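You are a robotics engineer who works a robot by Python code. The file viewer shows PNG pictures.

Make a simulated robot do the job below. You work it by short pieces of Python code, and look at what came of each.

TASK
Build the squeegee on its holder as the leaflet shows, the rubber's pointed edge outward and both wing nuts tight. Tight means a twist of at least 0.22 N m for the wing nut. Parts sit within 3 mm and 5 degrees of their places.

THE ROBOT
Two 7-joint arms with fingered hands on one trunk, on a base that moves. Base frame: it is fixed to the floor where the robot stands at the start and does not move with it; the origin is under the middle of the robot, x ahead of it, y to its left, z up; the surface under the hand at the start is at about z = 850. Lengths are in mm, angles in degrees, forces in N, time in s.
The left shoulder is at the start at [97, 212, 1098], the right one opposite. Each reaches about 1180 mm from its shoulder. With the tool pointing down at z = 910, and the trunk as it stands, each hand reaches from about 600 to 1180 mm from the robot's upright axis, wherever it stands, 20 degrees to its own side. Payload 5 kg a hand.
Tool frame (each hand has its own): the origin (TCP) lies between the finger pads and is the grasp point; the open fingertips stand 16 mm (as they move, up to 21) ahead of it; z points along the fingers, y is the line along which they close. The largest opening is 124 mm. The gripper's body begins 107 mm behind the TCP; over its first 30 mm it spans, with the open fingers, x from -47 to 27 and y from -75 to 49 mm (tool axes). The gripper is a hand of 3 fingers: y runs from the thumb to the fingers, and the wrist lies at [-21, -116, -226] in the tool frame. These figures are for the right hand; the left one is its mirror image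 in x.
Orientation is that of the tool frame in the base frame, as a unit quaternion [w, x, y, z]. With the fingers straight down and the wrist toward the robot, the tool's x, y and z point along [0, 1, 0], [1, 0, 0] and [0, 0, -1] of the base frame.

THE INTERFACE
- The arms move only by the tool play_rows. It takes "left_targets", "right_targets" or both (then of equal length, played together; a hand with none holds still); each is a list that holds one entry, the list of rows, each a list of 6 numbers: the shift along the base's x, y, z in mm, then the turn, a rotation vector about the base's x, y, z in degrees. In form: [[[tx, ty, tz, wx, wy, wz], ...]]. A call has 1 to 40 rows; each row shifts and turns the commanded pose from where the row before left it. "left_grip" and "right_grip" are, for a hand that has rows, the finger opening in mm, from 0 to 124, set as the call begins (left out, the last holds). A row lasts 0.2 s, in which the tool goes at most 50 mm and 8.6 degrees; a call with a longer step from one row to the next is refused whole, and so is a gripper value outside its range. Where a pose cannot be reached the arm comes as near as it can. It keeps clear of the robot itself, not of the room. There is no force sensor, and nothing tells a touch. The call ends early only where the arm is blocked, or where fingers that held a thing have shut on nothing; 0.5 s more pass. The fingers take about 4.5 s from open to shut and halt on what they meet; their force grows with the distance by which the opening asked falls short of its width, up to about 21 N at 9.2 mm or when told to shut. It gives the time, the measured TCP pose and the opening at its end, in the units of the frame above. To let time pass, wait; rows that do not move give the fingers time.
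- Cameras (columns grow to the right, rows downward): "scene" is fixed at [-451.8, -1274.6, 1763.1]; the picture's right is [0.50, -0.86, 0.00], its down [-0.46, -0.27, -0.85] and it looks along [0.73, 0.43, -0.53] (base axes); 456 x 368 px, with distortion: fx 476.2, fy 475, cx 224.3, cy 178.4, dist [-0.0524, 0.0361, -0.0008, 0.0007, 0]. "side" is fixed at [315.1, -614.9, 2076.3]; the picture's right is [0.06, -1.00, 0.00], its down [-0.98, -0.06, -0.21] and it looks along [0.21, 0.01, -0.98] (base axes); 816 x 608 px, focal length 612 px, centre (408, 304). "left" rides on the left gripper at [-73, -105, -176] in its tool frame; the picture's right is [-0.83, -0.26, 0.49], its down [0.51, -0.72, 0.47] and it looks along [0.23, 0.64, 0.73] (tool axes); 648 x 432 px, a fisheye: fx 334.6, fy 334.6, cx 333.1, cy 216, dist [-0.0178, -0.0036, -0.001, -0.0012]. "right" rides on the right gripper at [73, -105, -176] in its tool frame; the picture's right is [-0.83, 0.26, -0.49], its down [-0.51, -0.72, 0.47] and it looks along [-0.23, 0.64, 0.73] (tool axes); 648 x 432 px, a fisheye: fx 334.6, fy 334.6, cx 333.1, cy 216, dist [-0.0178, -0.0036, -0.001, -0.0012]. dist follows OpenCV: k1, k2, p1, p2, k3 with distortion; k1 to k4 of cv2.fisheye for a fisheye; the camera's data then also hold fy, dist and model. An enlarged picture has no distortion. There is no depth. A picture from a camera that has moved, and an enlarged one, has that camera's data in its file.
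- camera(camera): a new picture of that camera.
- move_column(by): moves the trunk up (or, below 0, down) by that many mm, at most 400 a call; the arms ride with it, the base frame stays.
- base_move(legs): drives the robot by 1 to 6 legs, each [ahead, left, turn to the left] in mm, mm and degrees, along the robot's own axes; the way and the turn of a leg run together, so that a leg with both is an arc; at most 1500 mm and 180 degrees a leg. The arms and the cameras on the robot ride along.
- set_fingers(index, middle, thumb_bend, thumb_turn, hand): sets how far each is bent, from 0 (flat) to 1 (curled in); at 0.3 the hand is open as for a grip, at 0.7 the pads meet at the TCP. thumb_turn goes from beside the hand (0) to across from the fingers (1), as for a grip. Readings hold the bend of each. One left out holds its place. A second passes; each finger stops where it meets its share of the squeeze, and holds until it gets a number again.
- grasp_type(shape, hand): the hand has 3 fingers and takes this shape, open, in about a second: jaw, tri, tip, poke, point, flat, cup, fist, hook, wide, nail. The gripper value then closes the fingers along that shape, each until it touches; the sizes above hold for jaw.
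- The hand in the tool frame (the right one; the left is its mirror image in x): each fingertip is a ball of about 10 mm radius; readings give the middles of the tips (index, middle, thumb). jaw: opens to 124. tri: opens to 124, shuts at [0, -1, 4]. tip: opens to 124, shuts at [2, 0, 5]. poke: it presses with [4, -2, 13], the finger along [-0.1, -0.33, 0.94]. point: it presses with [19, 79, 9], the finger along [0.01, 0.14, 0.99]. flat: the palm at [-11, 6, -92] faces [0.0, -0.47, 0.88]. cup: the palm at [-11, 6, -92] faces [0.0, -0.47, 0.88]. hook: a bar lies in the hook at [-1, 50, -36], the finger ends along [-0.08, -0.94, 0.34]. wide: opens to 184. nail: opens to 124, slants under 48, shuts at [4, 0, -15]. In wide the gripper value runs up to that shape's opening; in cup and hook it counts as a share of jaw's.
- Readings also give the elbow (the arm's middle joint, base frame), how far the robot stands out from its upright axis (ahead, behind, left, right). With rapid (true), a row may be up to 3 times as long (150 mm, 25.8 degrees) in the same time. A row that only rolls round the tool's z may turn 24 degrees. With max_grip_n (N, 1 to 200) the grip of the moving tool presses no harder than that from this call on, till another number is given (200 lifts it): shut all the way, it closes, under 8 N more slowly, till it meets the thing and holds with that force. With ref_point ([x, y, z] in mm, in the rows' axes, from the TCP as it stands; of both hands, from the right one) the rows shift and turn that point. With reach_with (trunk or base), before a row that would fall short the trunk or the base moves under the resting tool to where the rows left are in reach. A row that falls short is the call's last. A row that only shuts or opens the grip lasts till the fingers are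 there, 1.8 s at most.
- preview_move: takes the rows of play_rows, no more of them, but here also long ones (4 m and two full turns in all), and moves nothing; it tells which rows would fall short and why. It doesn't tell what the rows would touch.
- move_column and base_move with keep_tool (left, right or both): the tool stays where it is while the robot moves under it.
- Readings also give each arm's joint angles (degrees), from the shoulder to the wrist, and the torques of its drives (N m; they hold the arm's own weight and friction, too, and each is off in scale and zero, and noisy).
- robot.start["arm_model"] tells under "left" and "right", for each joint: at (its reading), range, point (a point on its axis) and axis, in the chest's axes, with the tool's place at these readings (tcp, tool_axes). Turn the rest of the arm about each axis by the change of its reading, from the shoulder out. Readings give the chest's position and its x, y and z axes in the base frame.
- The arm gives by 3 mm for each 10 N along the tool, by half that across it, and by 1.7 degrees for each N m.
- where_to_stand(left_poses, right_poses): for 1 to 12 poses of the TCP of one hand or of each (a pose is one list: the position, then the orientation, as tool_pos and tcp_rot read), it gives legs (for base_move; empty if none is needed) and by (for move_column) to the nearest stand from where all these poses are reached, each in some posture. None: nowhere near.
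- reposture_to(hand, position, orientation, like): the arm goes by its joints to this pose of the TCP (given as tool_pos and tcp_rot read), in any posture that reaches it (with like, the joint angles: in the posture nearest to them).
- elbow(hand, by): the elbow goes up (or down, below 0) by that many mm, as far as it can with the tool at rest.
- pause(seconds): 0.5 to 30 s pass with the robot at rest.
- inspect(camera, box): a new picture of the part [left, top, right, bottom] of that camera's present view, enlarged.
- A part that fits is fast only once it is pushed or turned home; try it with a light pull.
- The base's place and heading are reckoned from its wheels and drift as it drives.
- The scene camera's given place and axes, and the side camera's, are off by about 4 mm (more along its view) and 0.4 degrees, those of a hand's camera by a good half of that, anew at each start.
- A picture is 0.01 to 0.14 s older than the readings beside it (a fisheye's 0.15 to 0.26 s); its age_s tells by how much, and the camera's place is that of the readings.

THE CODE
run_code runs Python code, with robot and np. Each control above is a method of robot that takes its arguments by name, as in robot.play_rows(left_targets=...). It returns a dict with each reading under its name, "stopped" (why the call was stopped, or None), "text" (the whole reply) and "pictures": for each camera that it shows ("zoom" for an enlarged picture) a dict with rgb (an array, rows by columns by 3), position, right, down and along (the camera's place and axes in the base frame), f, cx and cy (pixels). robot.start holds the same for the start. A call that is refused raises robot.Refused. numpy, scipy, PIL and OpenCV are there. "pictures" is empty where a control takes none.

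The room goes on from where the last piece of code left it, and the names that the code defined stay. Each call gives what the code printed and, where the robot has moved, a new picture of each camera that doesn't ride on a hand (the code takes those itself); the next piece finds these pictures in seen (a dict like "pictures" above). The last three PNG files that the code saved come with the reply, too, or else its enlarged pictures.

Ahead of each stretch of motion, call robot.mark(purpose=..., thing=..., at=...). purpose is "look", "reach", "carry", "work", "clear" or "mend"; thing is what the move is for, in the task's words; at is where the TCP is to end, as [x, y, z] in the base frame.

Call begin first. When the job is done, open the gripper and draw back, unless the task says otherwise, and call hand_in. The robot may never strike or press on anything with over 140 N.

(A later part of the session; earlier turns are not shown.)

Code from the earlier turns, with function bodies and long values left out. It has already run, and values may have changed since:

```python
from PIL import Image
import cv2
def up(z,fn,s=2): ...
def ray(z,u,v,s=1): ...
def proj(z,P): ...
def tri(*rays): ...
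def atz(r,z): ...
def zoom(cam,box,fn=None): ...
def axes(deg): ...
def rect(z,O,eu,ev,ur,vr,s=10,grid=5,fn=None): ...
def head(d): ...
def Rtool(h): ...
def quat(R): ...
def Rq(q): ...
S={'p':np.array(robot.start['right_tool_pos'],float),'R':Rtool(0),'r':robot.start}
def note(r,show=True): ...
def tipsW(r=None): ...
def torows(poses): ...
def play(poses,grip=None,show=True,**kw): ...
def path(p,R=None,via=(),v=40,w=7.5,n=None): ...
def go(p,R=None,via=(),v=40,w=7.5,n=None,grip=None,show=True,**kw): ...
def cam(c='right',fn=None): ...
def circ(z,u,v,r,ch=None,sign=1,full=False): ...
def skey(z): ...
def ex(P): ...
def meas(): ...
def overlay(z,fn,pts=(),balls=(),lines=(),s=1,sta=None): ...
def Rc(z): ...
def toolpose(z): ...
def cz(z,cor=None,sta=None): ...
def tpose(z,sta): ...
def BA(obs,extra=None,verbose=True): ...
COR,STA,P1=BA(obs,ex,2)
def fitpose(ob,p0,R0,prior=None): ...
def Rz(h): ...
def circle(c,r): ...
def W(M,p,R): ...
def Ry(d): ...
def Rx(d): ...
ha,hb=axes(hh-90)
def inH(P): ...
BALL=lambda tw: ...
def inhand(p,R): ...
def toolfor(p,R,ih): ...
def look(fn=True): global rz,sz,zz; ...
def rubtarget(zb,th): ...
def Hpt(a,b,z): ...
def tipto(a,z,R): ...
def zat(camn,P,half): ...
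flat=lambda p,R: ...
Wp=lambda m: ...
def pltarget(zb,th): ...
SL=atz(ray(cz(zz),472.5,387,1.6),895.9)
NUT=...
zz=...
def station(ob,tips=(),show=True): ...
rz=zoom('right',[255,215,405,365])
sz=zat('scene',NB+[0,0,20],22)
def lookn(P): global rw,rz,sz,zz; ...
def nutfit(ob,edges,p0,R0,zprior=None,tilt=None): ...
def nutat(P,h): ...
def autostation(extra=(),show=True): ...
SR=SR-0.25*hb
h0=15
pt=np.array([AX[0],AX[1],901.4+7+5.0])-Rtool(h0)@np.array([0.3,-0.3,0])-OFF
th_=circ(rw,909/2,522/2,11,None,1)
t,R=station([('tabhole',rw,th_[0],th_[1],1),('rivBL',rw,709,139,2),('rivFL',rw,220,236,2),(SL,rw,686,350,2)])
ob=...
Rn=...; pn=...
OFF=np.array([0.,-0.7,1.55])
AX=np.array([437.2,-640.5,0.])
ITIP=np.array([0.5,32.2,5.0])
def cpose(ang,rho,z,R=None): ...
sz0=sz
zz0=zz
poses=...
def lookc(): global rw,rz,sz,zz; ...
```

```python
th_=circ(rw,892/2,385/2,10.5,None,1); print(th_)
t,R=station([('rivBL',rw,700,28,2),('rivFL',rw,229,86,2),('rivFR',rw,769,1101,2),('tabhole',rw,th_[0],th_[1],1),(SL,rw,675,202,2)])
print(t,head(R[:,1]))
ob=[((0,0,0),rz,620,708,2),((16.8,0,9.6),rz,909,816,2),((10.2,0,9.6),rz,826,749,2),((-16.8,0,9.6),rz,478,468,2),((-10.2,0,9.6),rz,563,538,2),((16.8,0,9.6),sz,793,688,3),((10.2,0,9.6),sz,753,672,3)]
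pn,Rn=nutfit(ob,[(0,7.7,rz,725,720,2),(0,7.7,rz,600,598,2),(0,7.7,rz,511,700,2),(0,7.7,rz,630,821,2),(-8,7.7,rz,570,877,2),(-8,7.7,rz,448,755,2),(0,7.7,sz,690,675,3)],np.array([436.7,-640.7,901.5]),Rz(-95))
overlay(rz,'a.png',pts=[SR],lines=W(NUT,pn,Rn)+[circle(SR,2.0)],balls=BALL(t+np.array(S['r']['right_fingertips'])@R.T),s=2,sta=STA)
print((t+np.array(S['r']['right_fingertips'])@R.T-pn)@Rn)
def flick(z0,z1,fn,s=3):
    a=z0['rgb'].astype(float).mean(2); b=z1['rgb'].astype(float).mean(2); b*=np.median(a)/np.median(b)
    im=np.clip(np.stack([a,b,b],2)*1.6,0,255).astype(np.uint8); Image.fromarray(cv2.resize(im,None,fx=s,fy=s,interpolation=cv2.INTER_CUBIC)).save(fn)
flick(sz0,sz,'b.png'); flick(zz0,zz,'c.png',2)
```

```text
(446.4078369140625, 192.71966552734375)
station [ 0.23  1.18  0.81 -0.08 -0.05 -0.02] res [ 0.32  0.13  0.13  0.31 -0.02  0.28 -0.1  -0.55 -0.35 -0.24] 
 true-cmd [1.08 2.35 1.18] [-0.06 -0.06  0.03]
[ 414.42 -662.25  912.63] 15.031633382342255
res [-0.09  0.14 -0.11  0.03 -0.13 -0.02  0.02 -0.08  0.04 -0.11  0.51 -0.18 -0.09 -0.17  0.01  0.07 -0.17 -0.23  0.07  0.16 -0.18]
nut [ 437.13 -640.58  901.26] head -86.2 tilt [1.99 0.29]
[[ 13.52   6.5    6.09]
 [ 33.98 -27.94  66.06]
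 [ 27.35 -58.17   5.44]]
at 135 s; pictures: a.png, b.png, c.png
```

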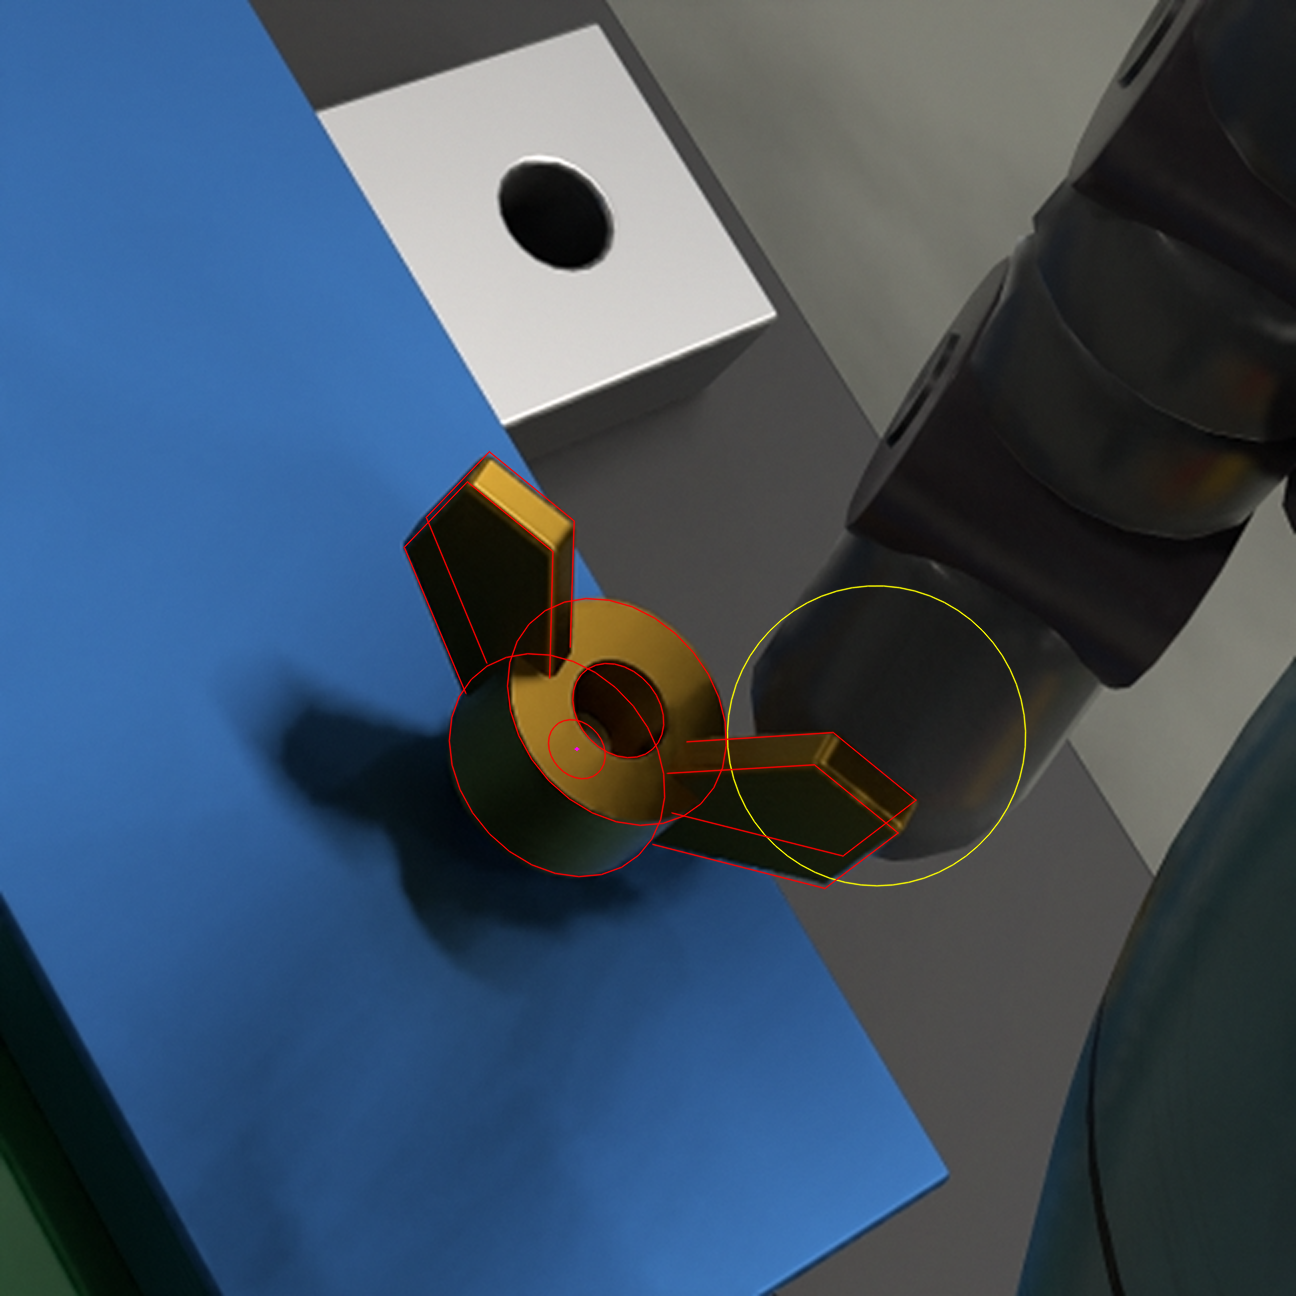

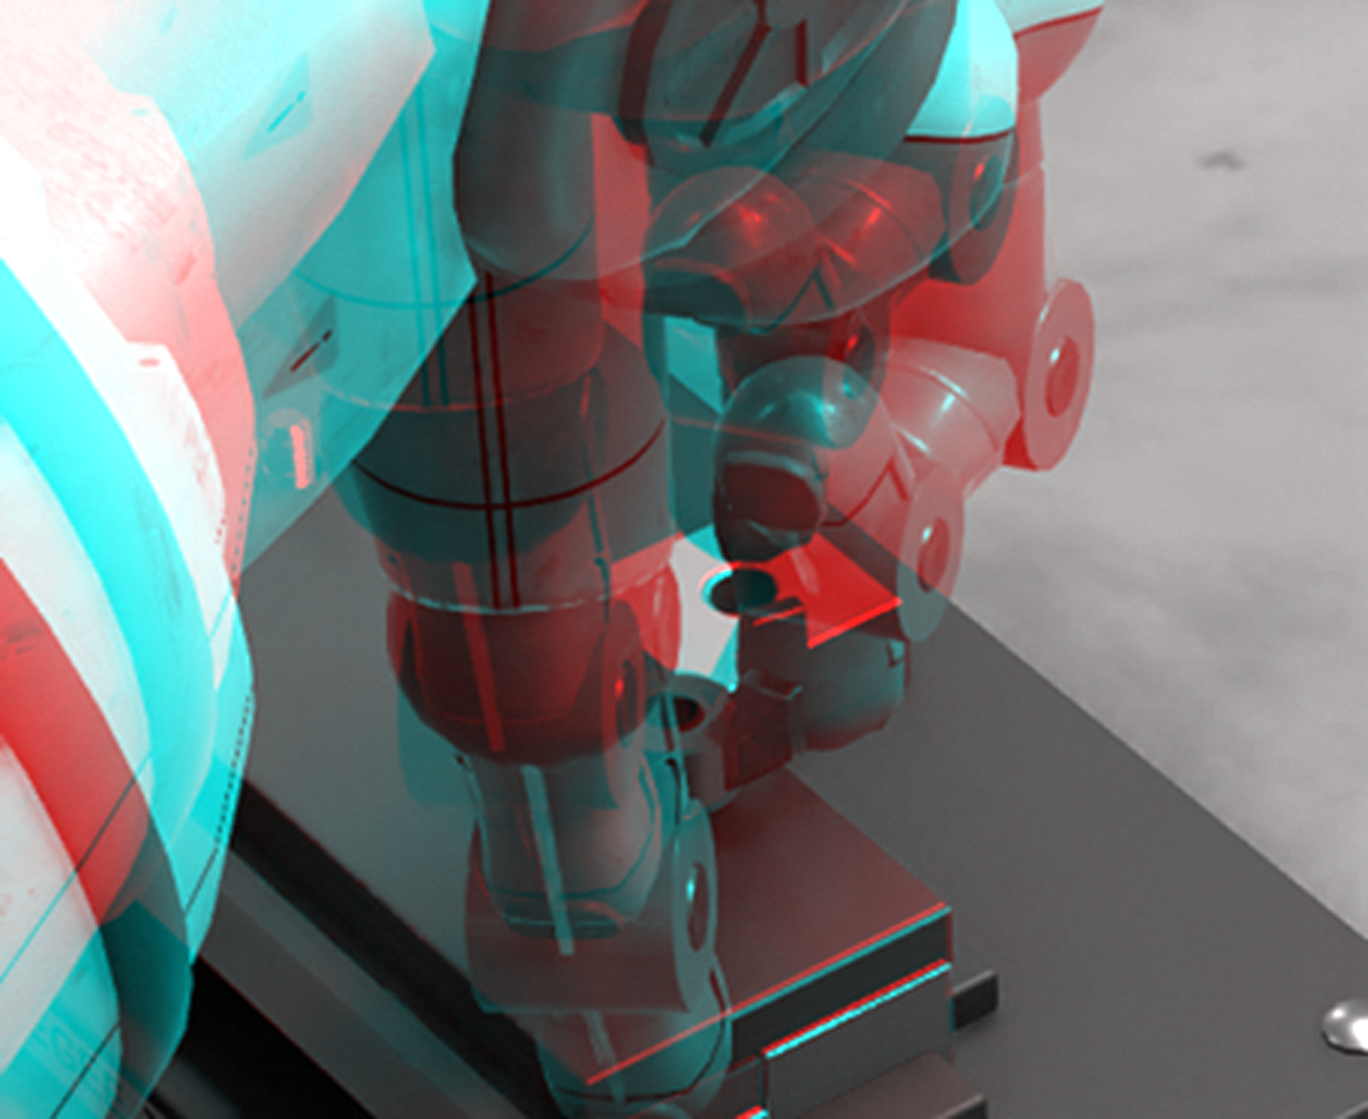

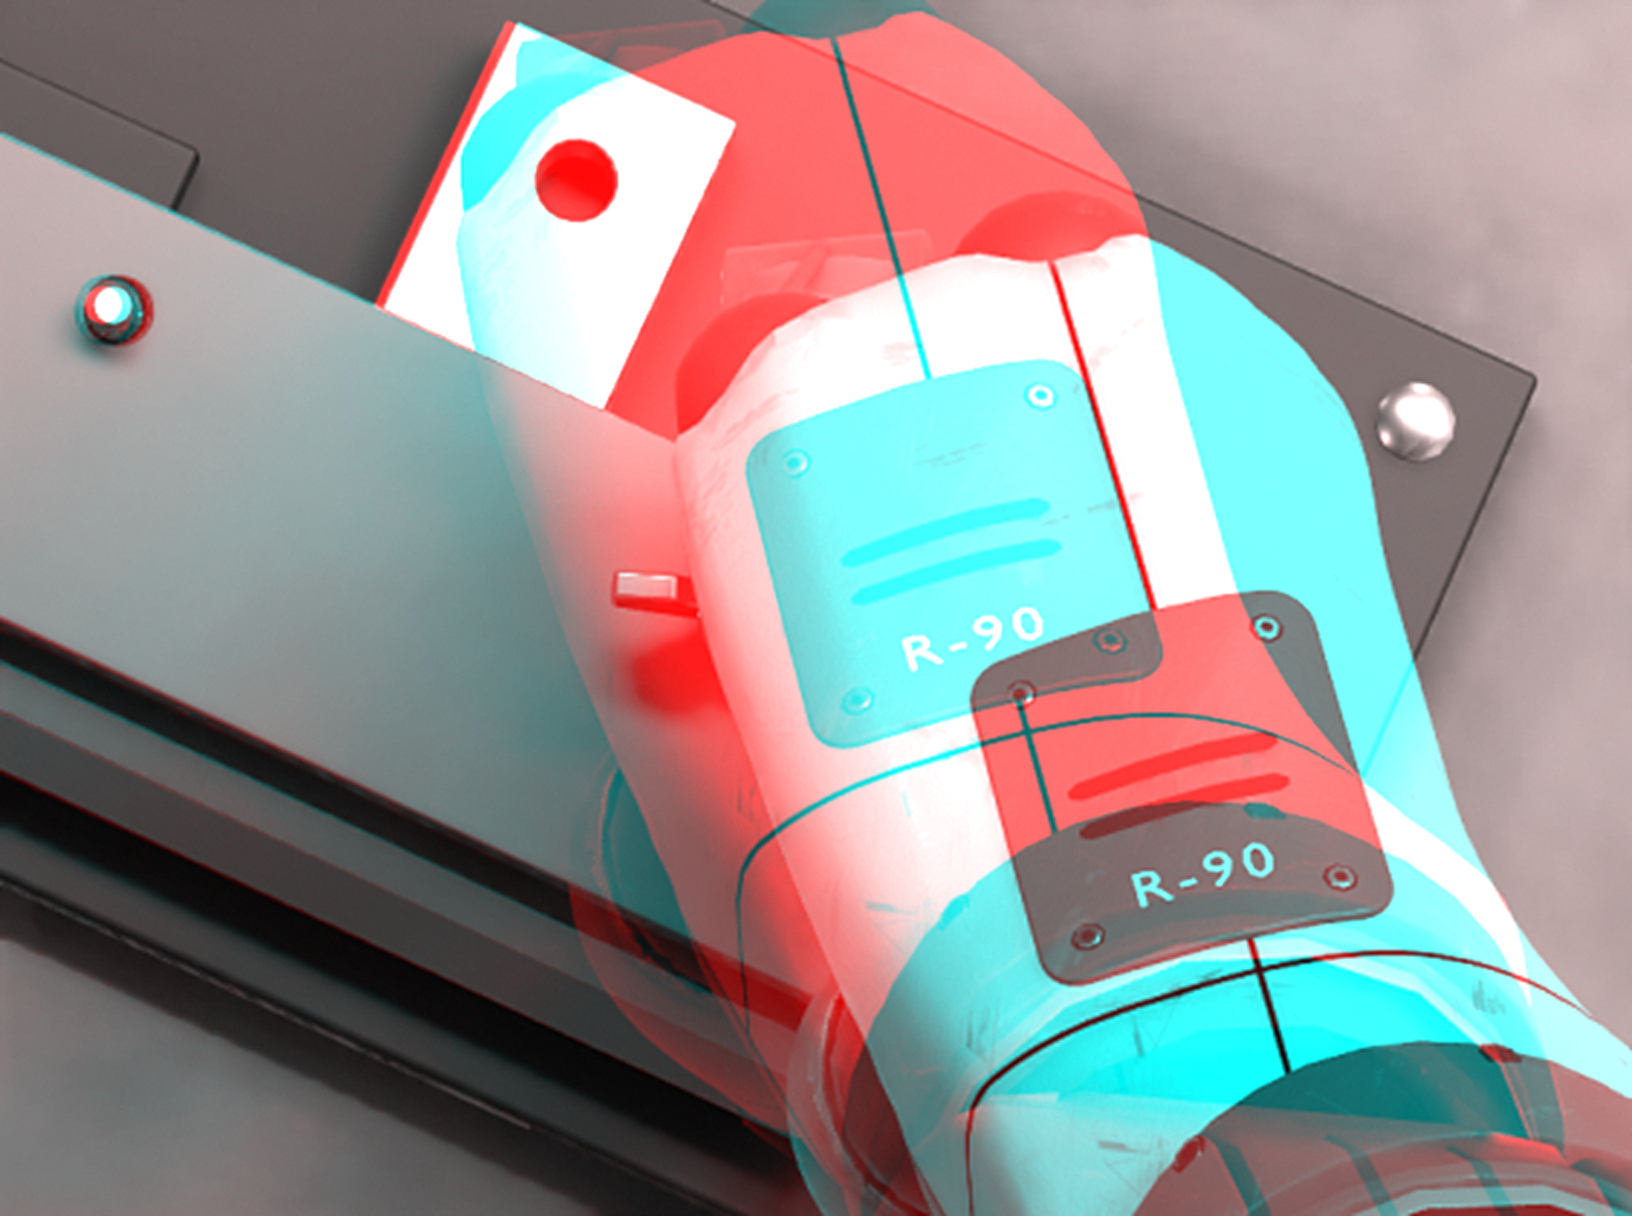

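```python
OFF=np.array([0.4,0.8,1.3]); AX=np.array([437.0,-640.5,0.]); ITIP=np.array([0.3,32.8,5.0])
def spin(a0,a1,z0,z1,rho=18,step=24,tail=1):
    ang=abs(a1-a0)
    for m in range(2,41):
        i=np.arange(m)+.5; sp=np.minimum(1,np.minimum(i/1.2,(m-i)/1.5)); sp/=sp.sum()
        if sp.max()*ang<=step: break
    out=[cpose(a0+(a1-a0)*s,rho,z0+(z1-z0)*s) for s in np.cumsum(sp)]
    return out+[out[-1]]*tail
poses=spin(-68,-300,907.8,907.3,step=20)
robot.mark(purpose='work',thing='wing nut on the right stud',at=[float(x) for x in poses[-1][0]])
sz1=sz;zz1=zz
r=play(poses)
lookc()
up(rz,'a.png',2); up(sz,'b.png',3); up(rw,'c.png',2)
```

```text
t 138.3 stop None pos [ 414.9 -632.8  911.9] d [0.9  1.69 0.9 ] head 15.21 dR [ 0.02 -0.16  0.21] gap 45.7
  tips [[1.0, 34.8, 5.0], [-13.2, -4.0, -57.2], [-0.5, -34.6, 3.8]] bend [0.53, 0.93, 0.55, 1.0]
  q [-23.5, 53.6, 64.4, 119.2, 86.5, -69.3, -20.3] tau [-1.49, 19.79, 19.34, 4.06, 0.28, 1.64, 0.29] chest [61.2, 0.4, 1213.0] elbow [-116.7, -615.8, 1038.4]
at 138 s; pictures: scene, side, a.png, b.png, c.png
```

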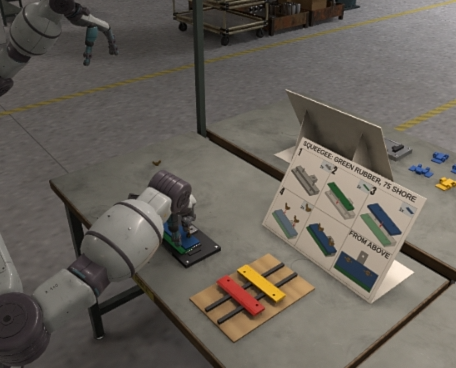

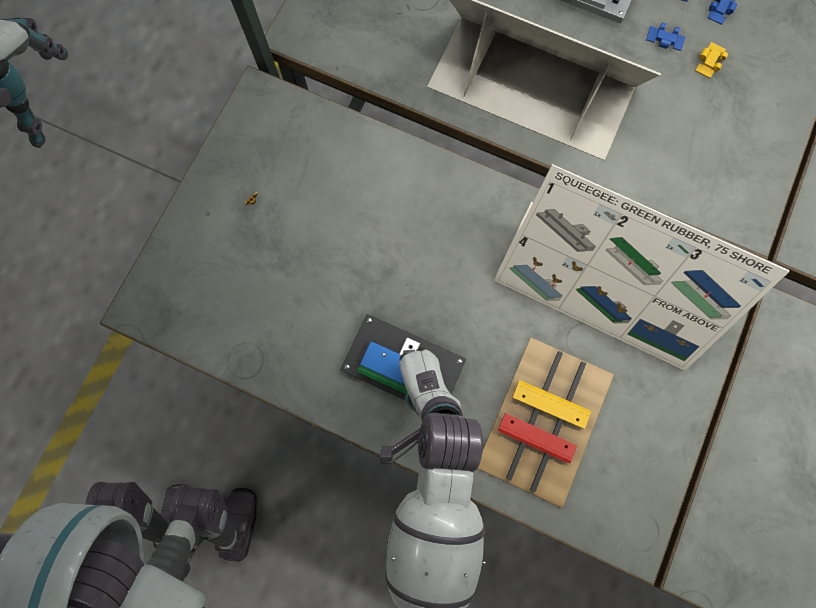

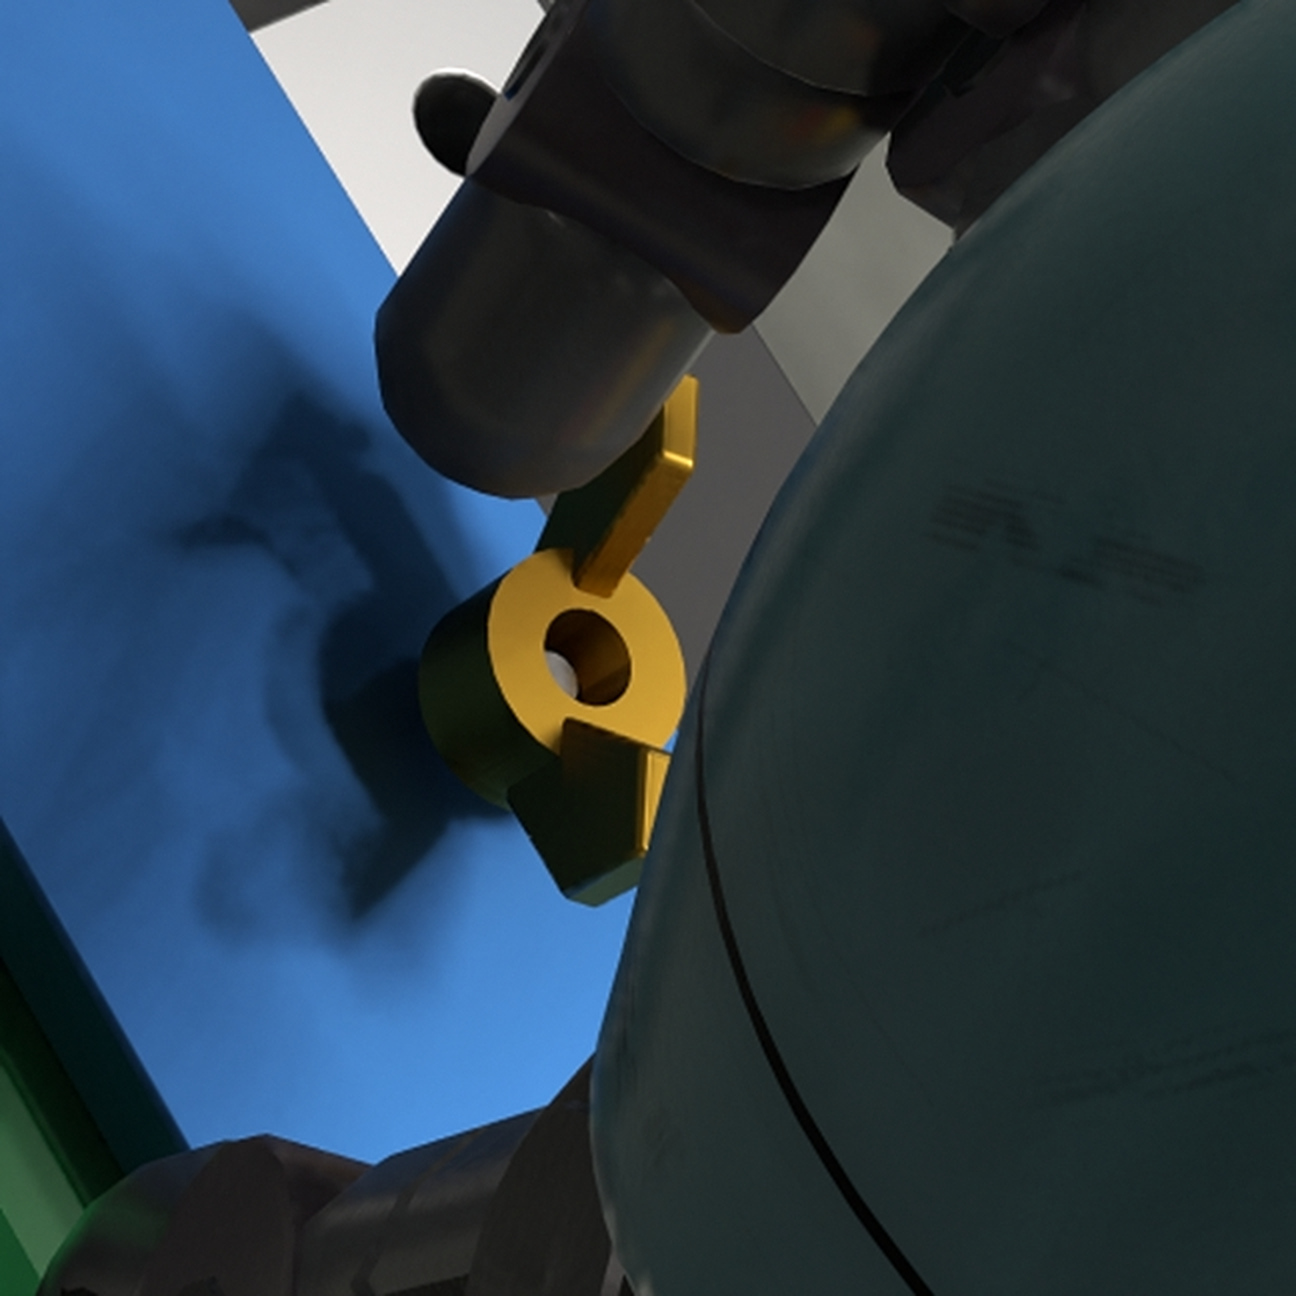

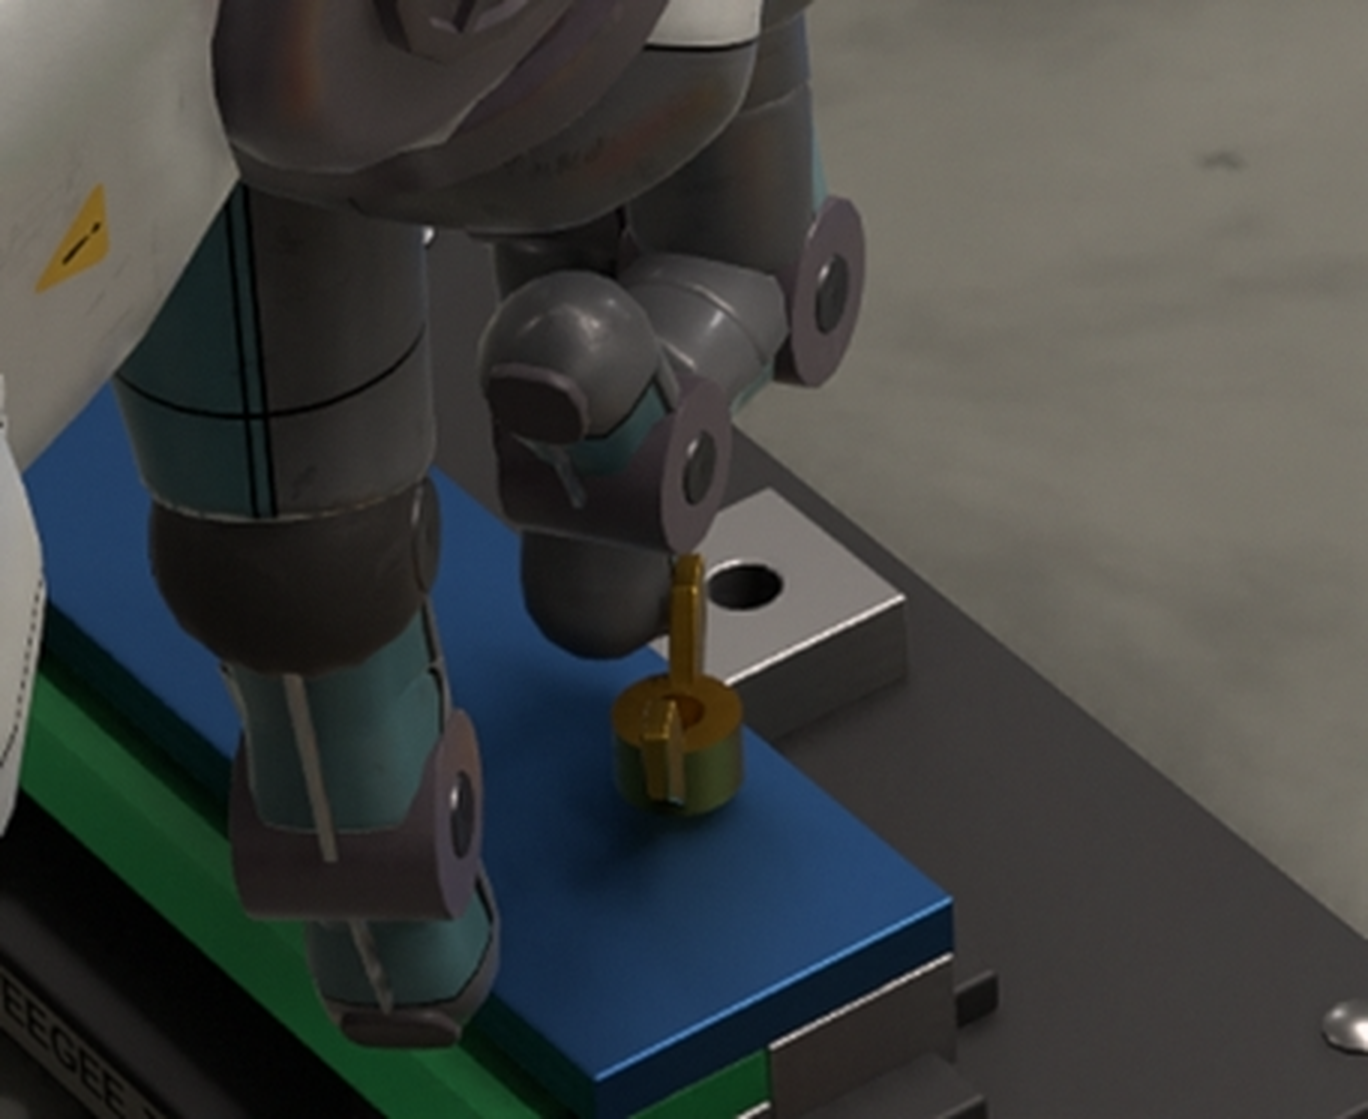

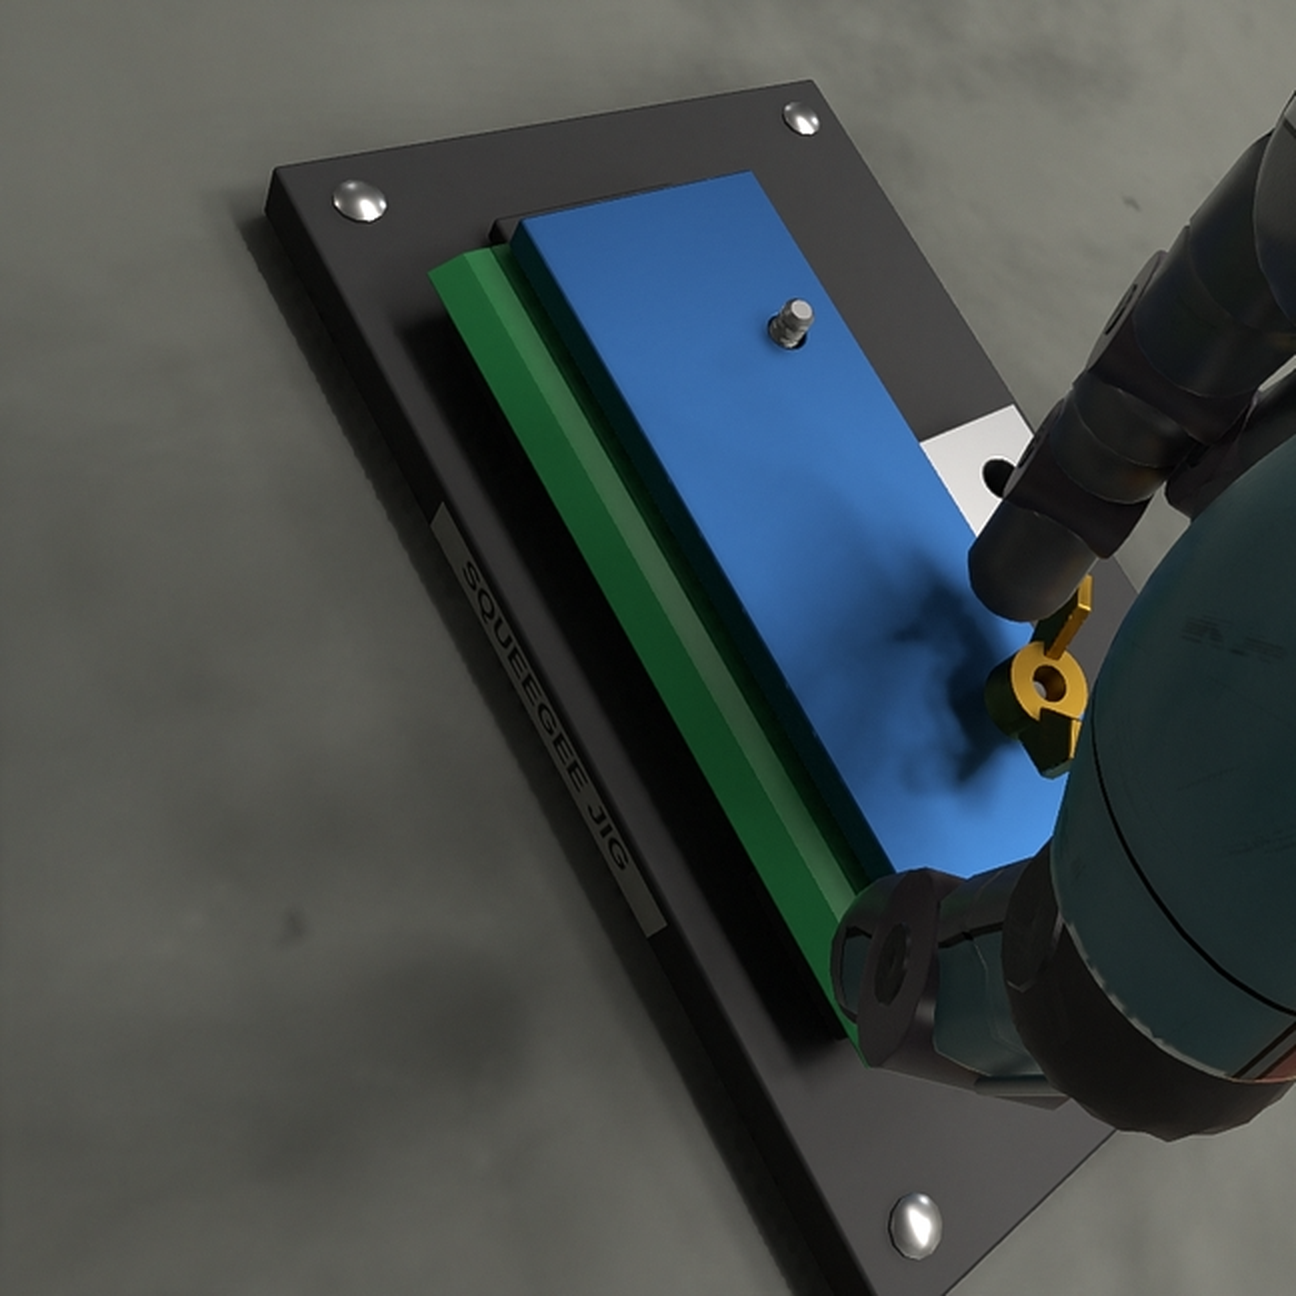

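```python
t,R=station([('rivBL',rw,801,118,2),('rivFL',rw,359,200,2),('rivFR',rw,915,1225,2),(SL+0.4*ha-0.3*hb,rw,800,310,2)])
print(t,head(R[:,1]))
ob=[((0,0,0),rz,587,657,2),((16.8,0,9.6),rz,682,374,2),((10.2,0,9.6),rz,679,461,2),((4.7,0,0),rz,593,593,2),((-16.8,0,1),rz,581,901,2),((-4.7,1.45,0),rz,565,719,2),((16.8,0,9.6),sz,690,554,3),((0,0,0),sz,678,714,3)]
pn,Rn=nutfit(ob,[(0,7.7,rz,488,630,2),(0,7.7,rz,686,690,2),(-8,7.7,rz,419,680,2),(0,7.7,sz,612,715,3),(0,7.7,sz,743,713,3),(-8,7.7,sz,682,816,3)],np.array([436.7,-640.7,901.5]),Rz(25),tilt=.5)
overlay(rz,'a.png',lines=W(NUT,pn,Rn)+[circle([pn[0],pn[1],895.9],2.0)],balls=BALL(t+np.array(S['r']['right_fingertips'])@R.T),s=2,sta=STA)
overlay(sz,'b.png',lines=W(NUT,pn,Rn),s=3,sta=STA)
print((t+np.array(S['r']['right_fingertips'])@R.T-pn)@Rn)
def crop(z,box,s): 
    return cv2.resize(np.ascontiguousarray(z['rgb'][box[1]:box[3],box[0]:box[2]]),None,fx=s,fy=s,interpolation=cv2.INTER_CUBIC)
bx=[190,170,330,340]
Image.fromarray(np.hstack([crop(sz0,bx,6),crop(sz,bx,6)])).save('c.png')
```

```text
station [ 0.21  0.18  0.78  0.06 -0.02  0.04] res [-0.08 -0.15 -0.13 -0.16  0.01 -0.08  0.22  0.35] 
 true-cmd [-0.06  1.94  1.14] [ 0.05 -0.08  0.06]
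[ 413.94 -632.55  912.14] 15.05870962046463
res [ 0.02  0.09 -0.06 -0.03 -0.16  0.13 -0.1  -0.04 -0.04  0.07 -0.07  0.03  0.23  0.12  0.05 -0.04 -0.2  -0.07  0.23 -0.04 -0.19  0.47  0.01 -0.16]
nut [ 437.97 -640.41  900.54] head 26.7 tilt [ 0.03 -0.52]
[[ 16.38  11.83   6.49]
 [-24.36   6.26  68.83]
 [-51.89  24.38   7.73]]
at 138 s; pictures: a.png, b.png, c.png
```

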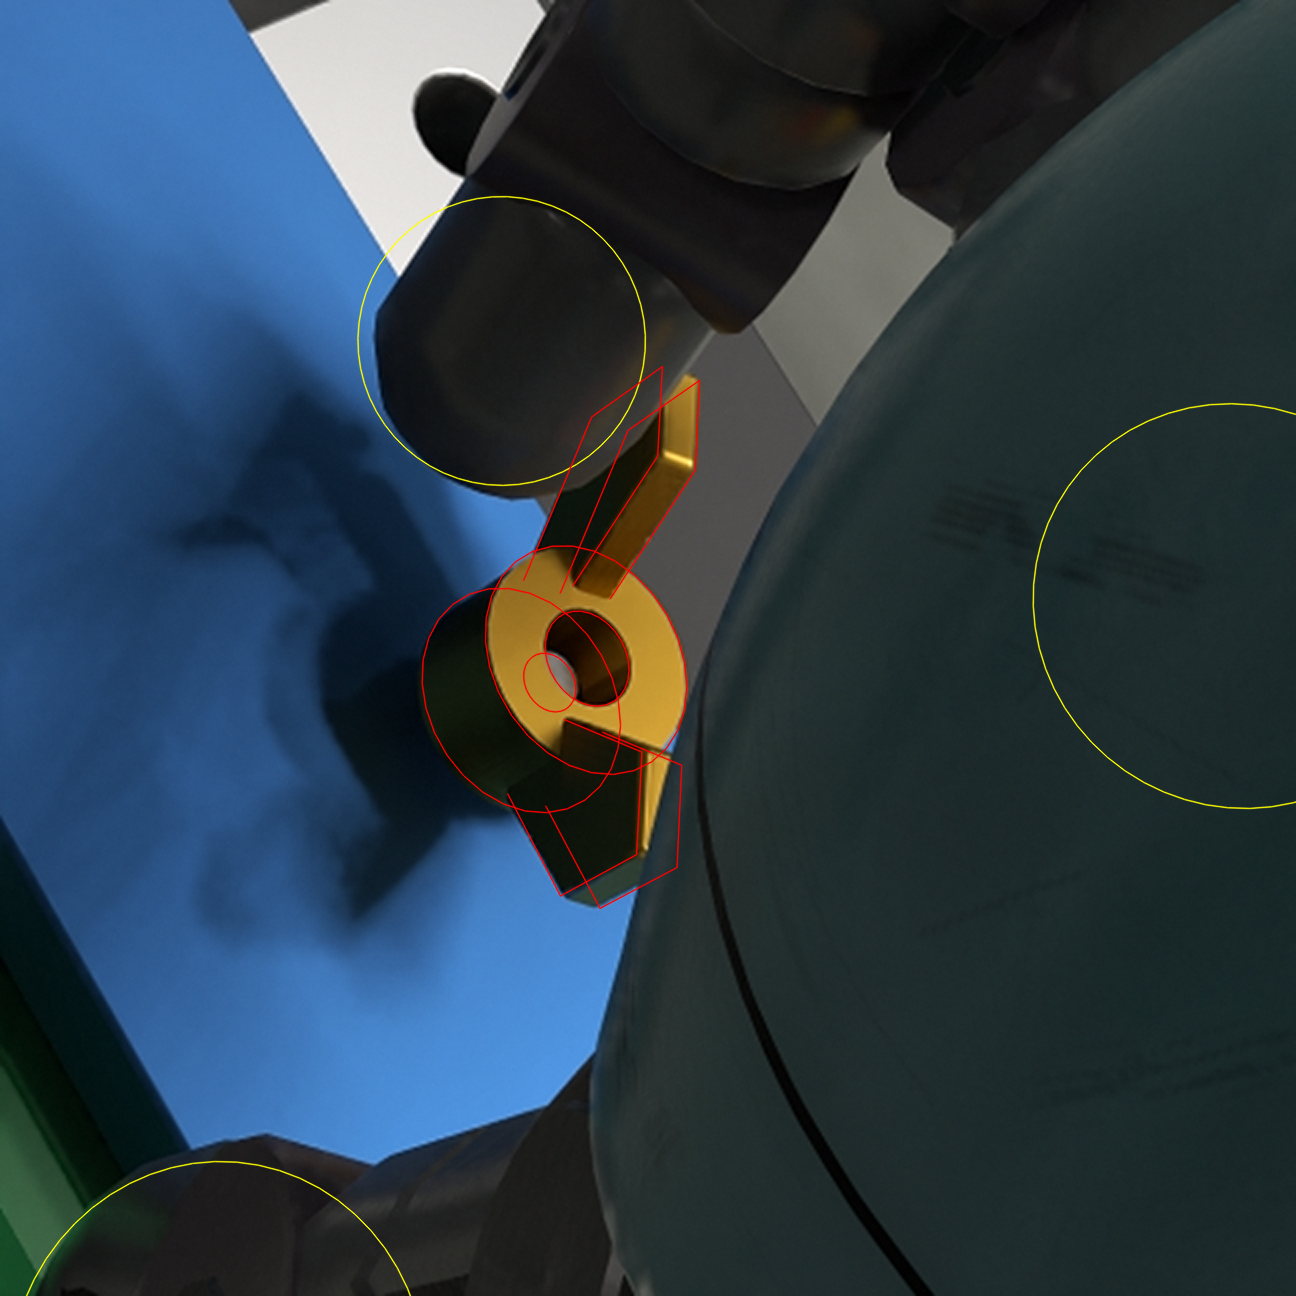

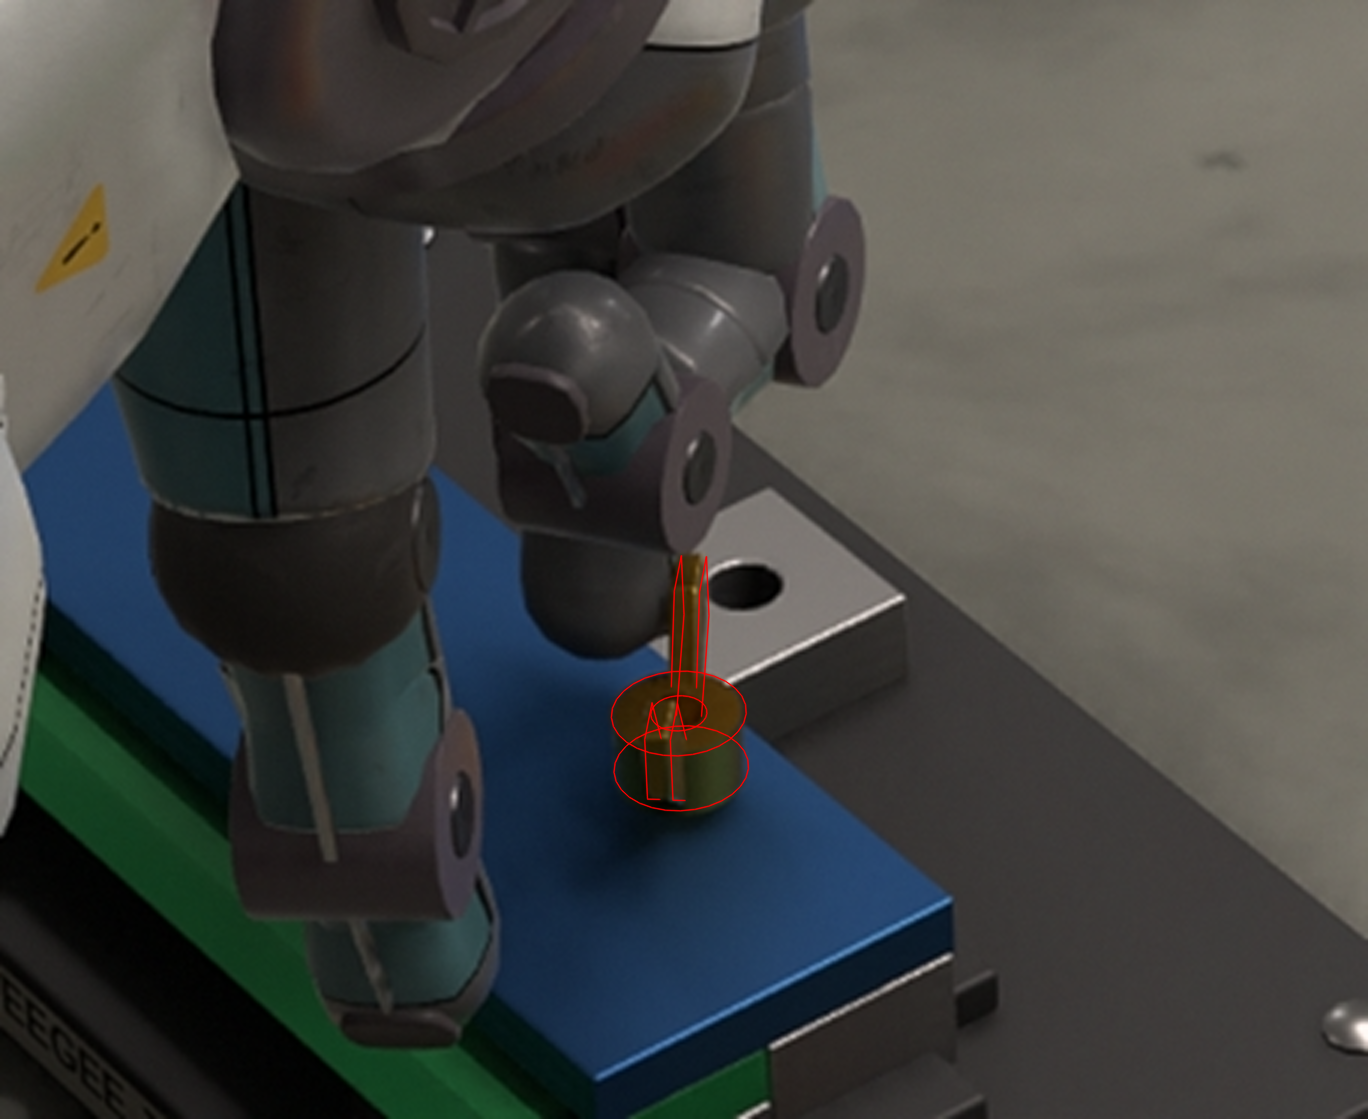

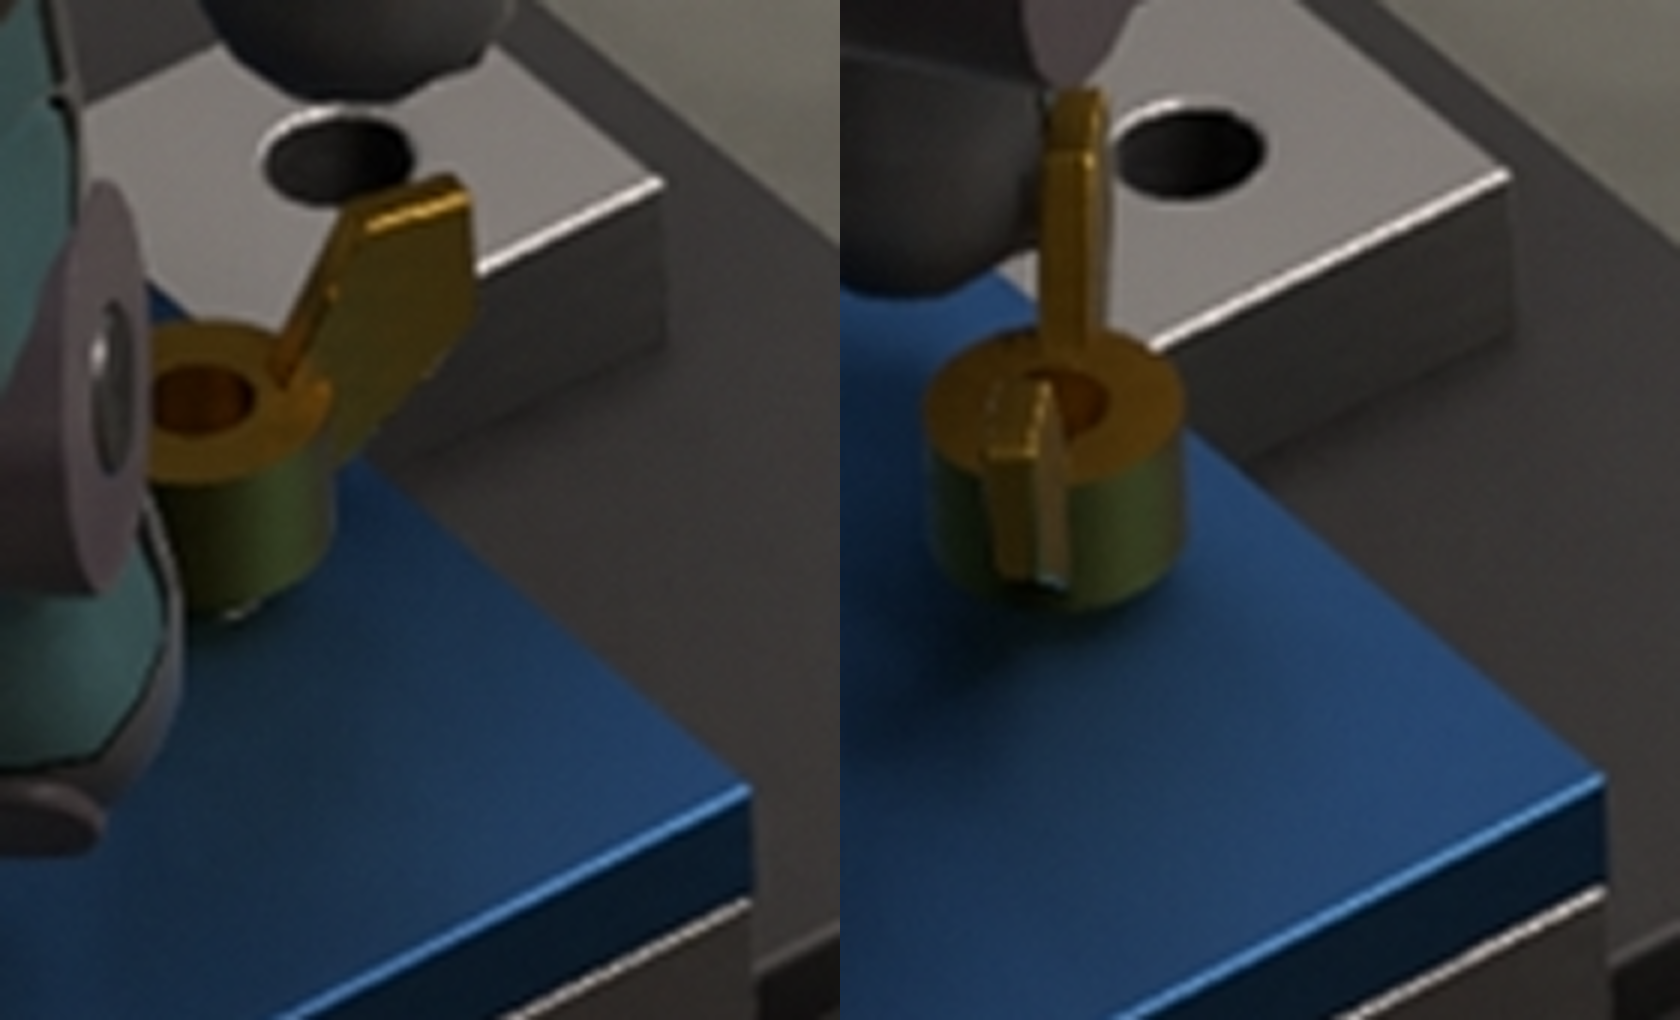

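```python
OFF=np.array([0.4,1.3,1.15]); AX=np.array([437.3,-640.4,0.])
SZ=[sz];RZ=[rz];ZZ=[zz];RW=[rw]
poses=spin(-300,-660,907.1,905.8,step=24)
robot.mark(purpose='work',thing='wing nut on the right stud',at=[float(x) for x in poses[-1][0]])
r=play(poses)
lookc(); SZ.append(sz);RZ.append(rz);ZZ.append(zz);RW.append(rw)
up(rz,'a.png',2); up(rw,'b.png',2)
Image.fromarray(np.hstack([crop(SZ[-2],bx,6),crop(sz,bx,6)])).save('c.png')
```

```text
t 142.4 stop None pos [ 413.7 -632.3  911. ] d [-0.6   2.59  1.35] head 15.21 dR [ 0.02 -0.16  0.21] gap 47.2
  tips [[1.0, 34.8, 5.0], [-12.5, -3.9, -55.6], [-0.5, -34.6, 3.8]] bend [0.54, 0.93, 0.55, 1.0]
  q [-23.4, 53.6, 64.4, 119.1, 86.5, -69.4, -20.4] tau [-0.03, 20.61, 19.18, 3.45, -0.01, 1.79, 0.24] chest [60.9, -0.9, 1211.9] elbow [-120.7, -616.0, 1038.0]
at 143 s; pictures: scene, side, a.png, b.png, c.png
```

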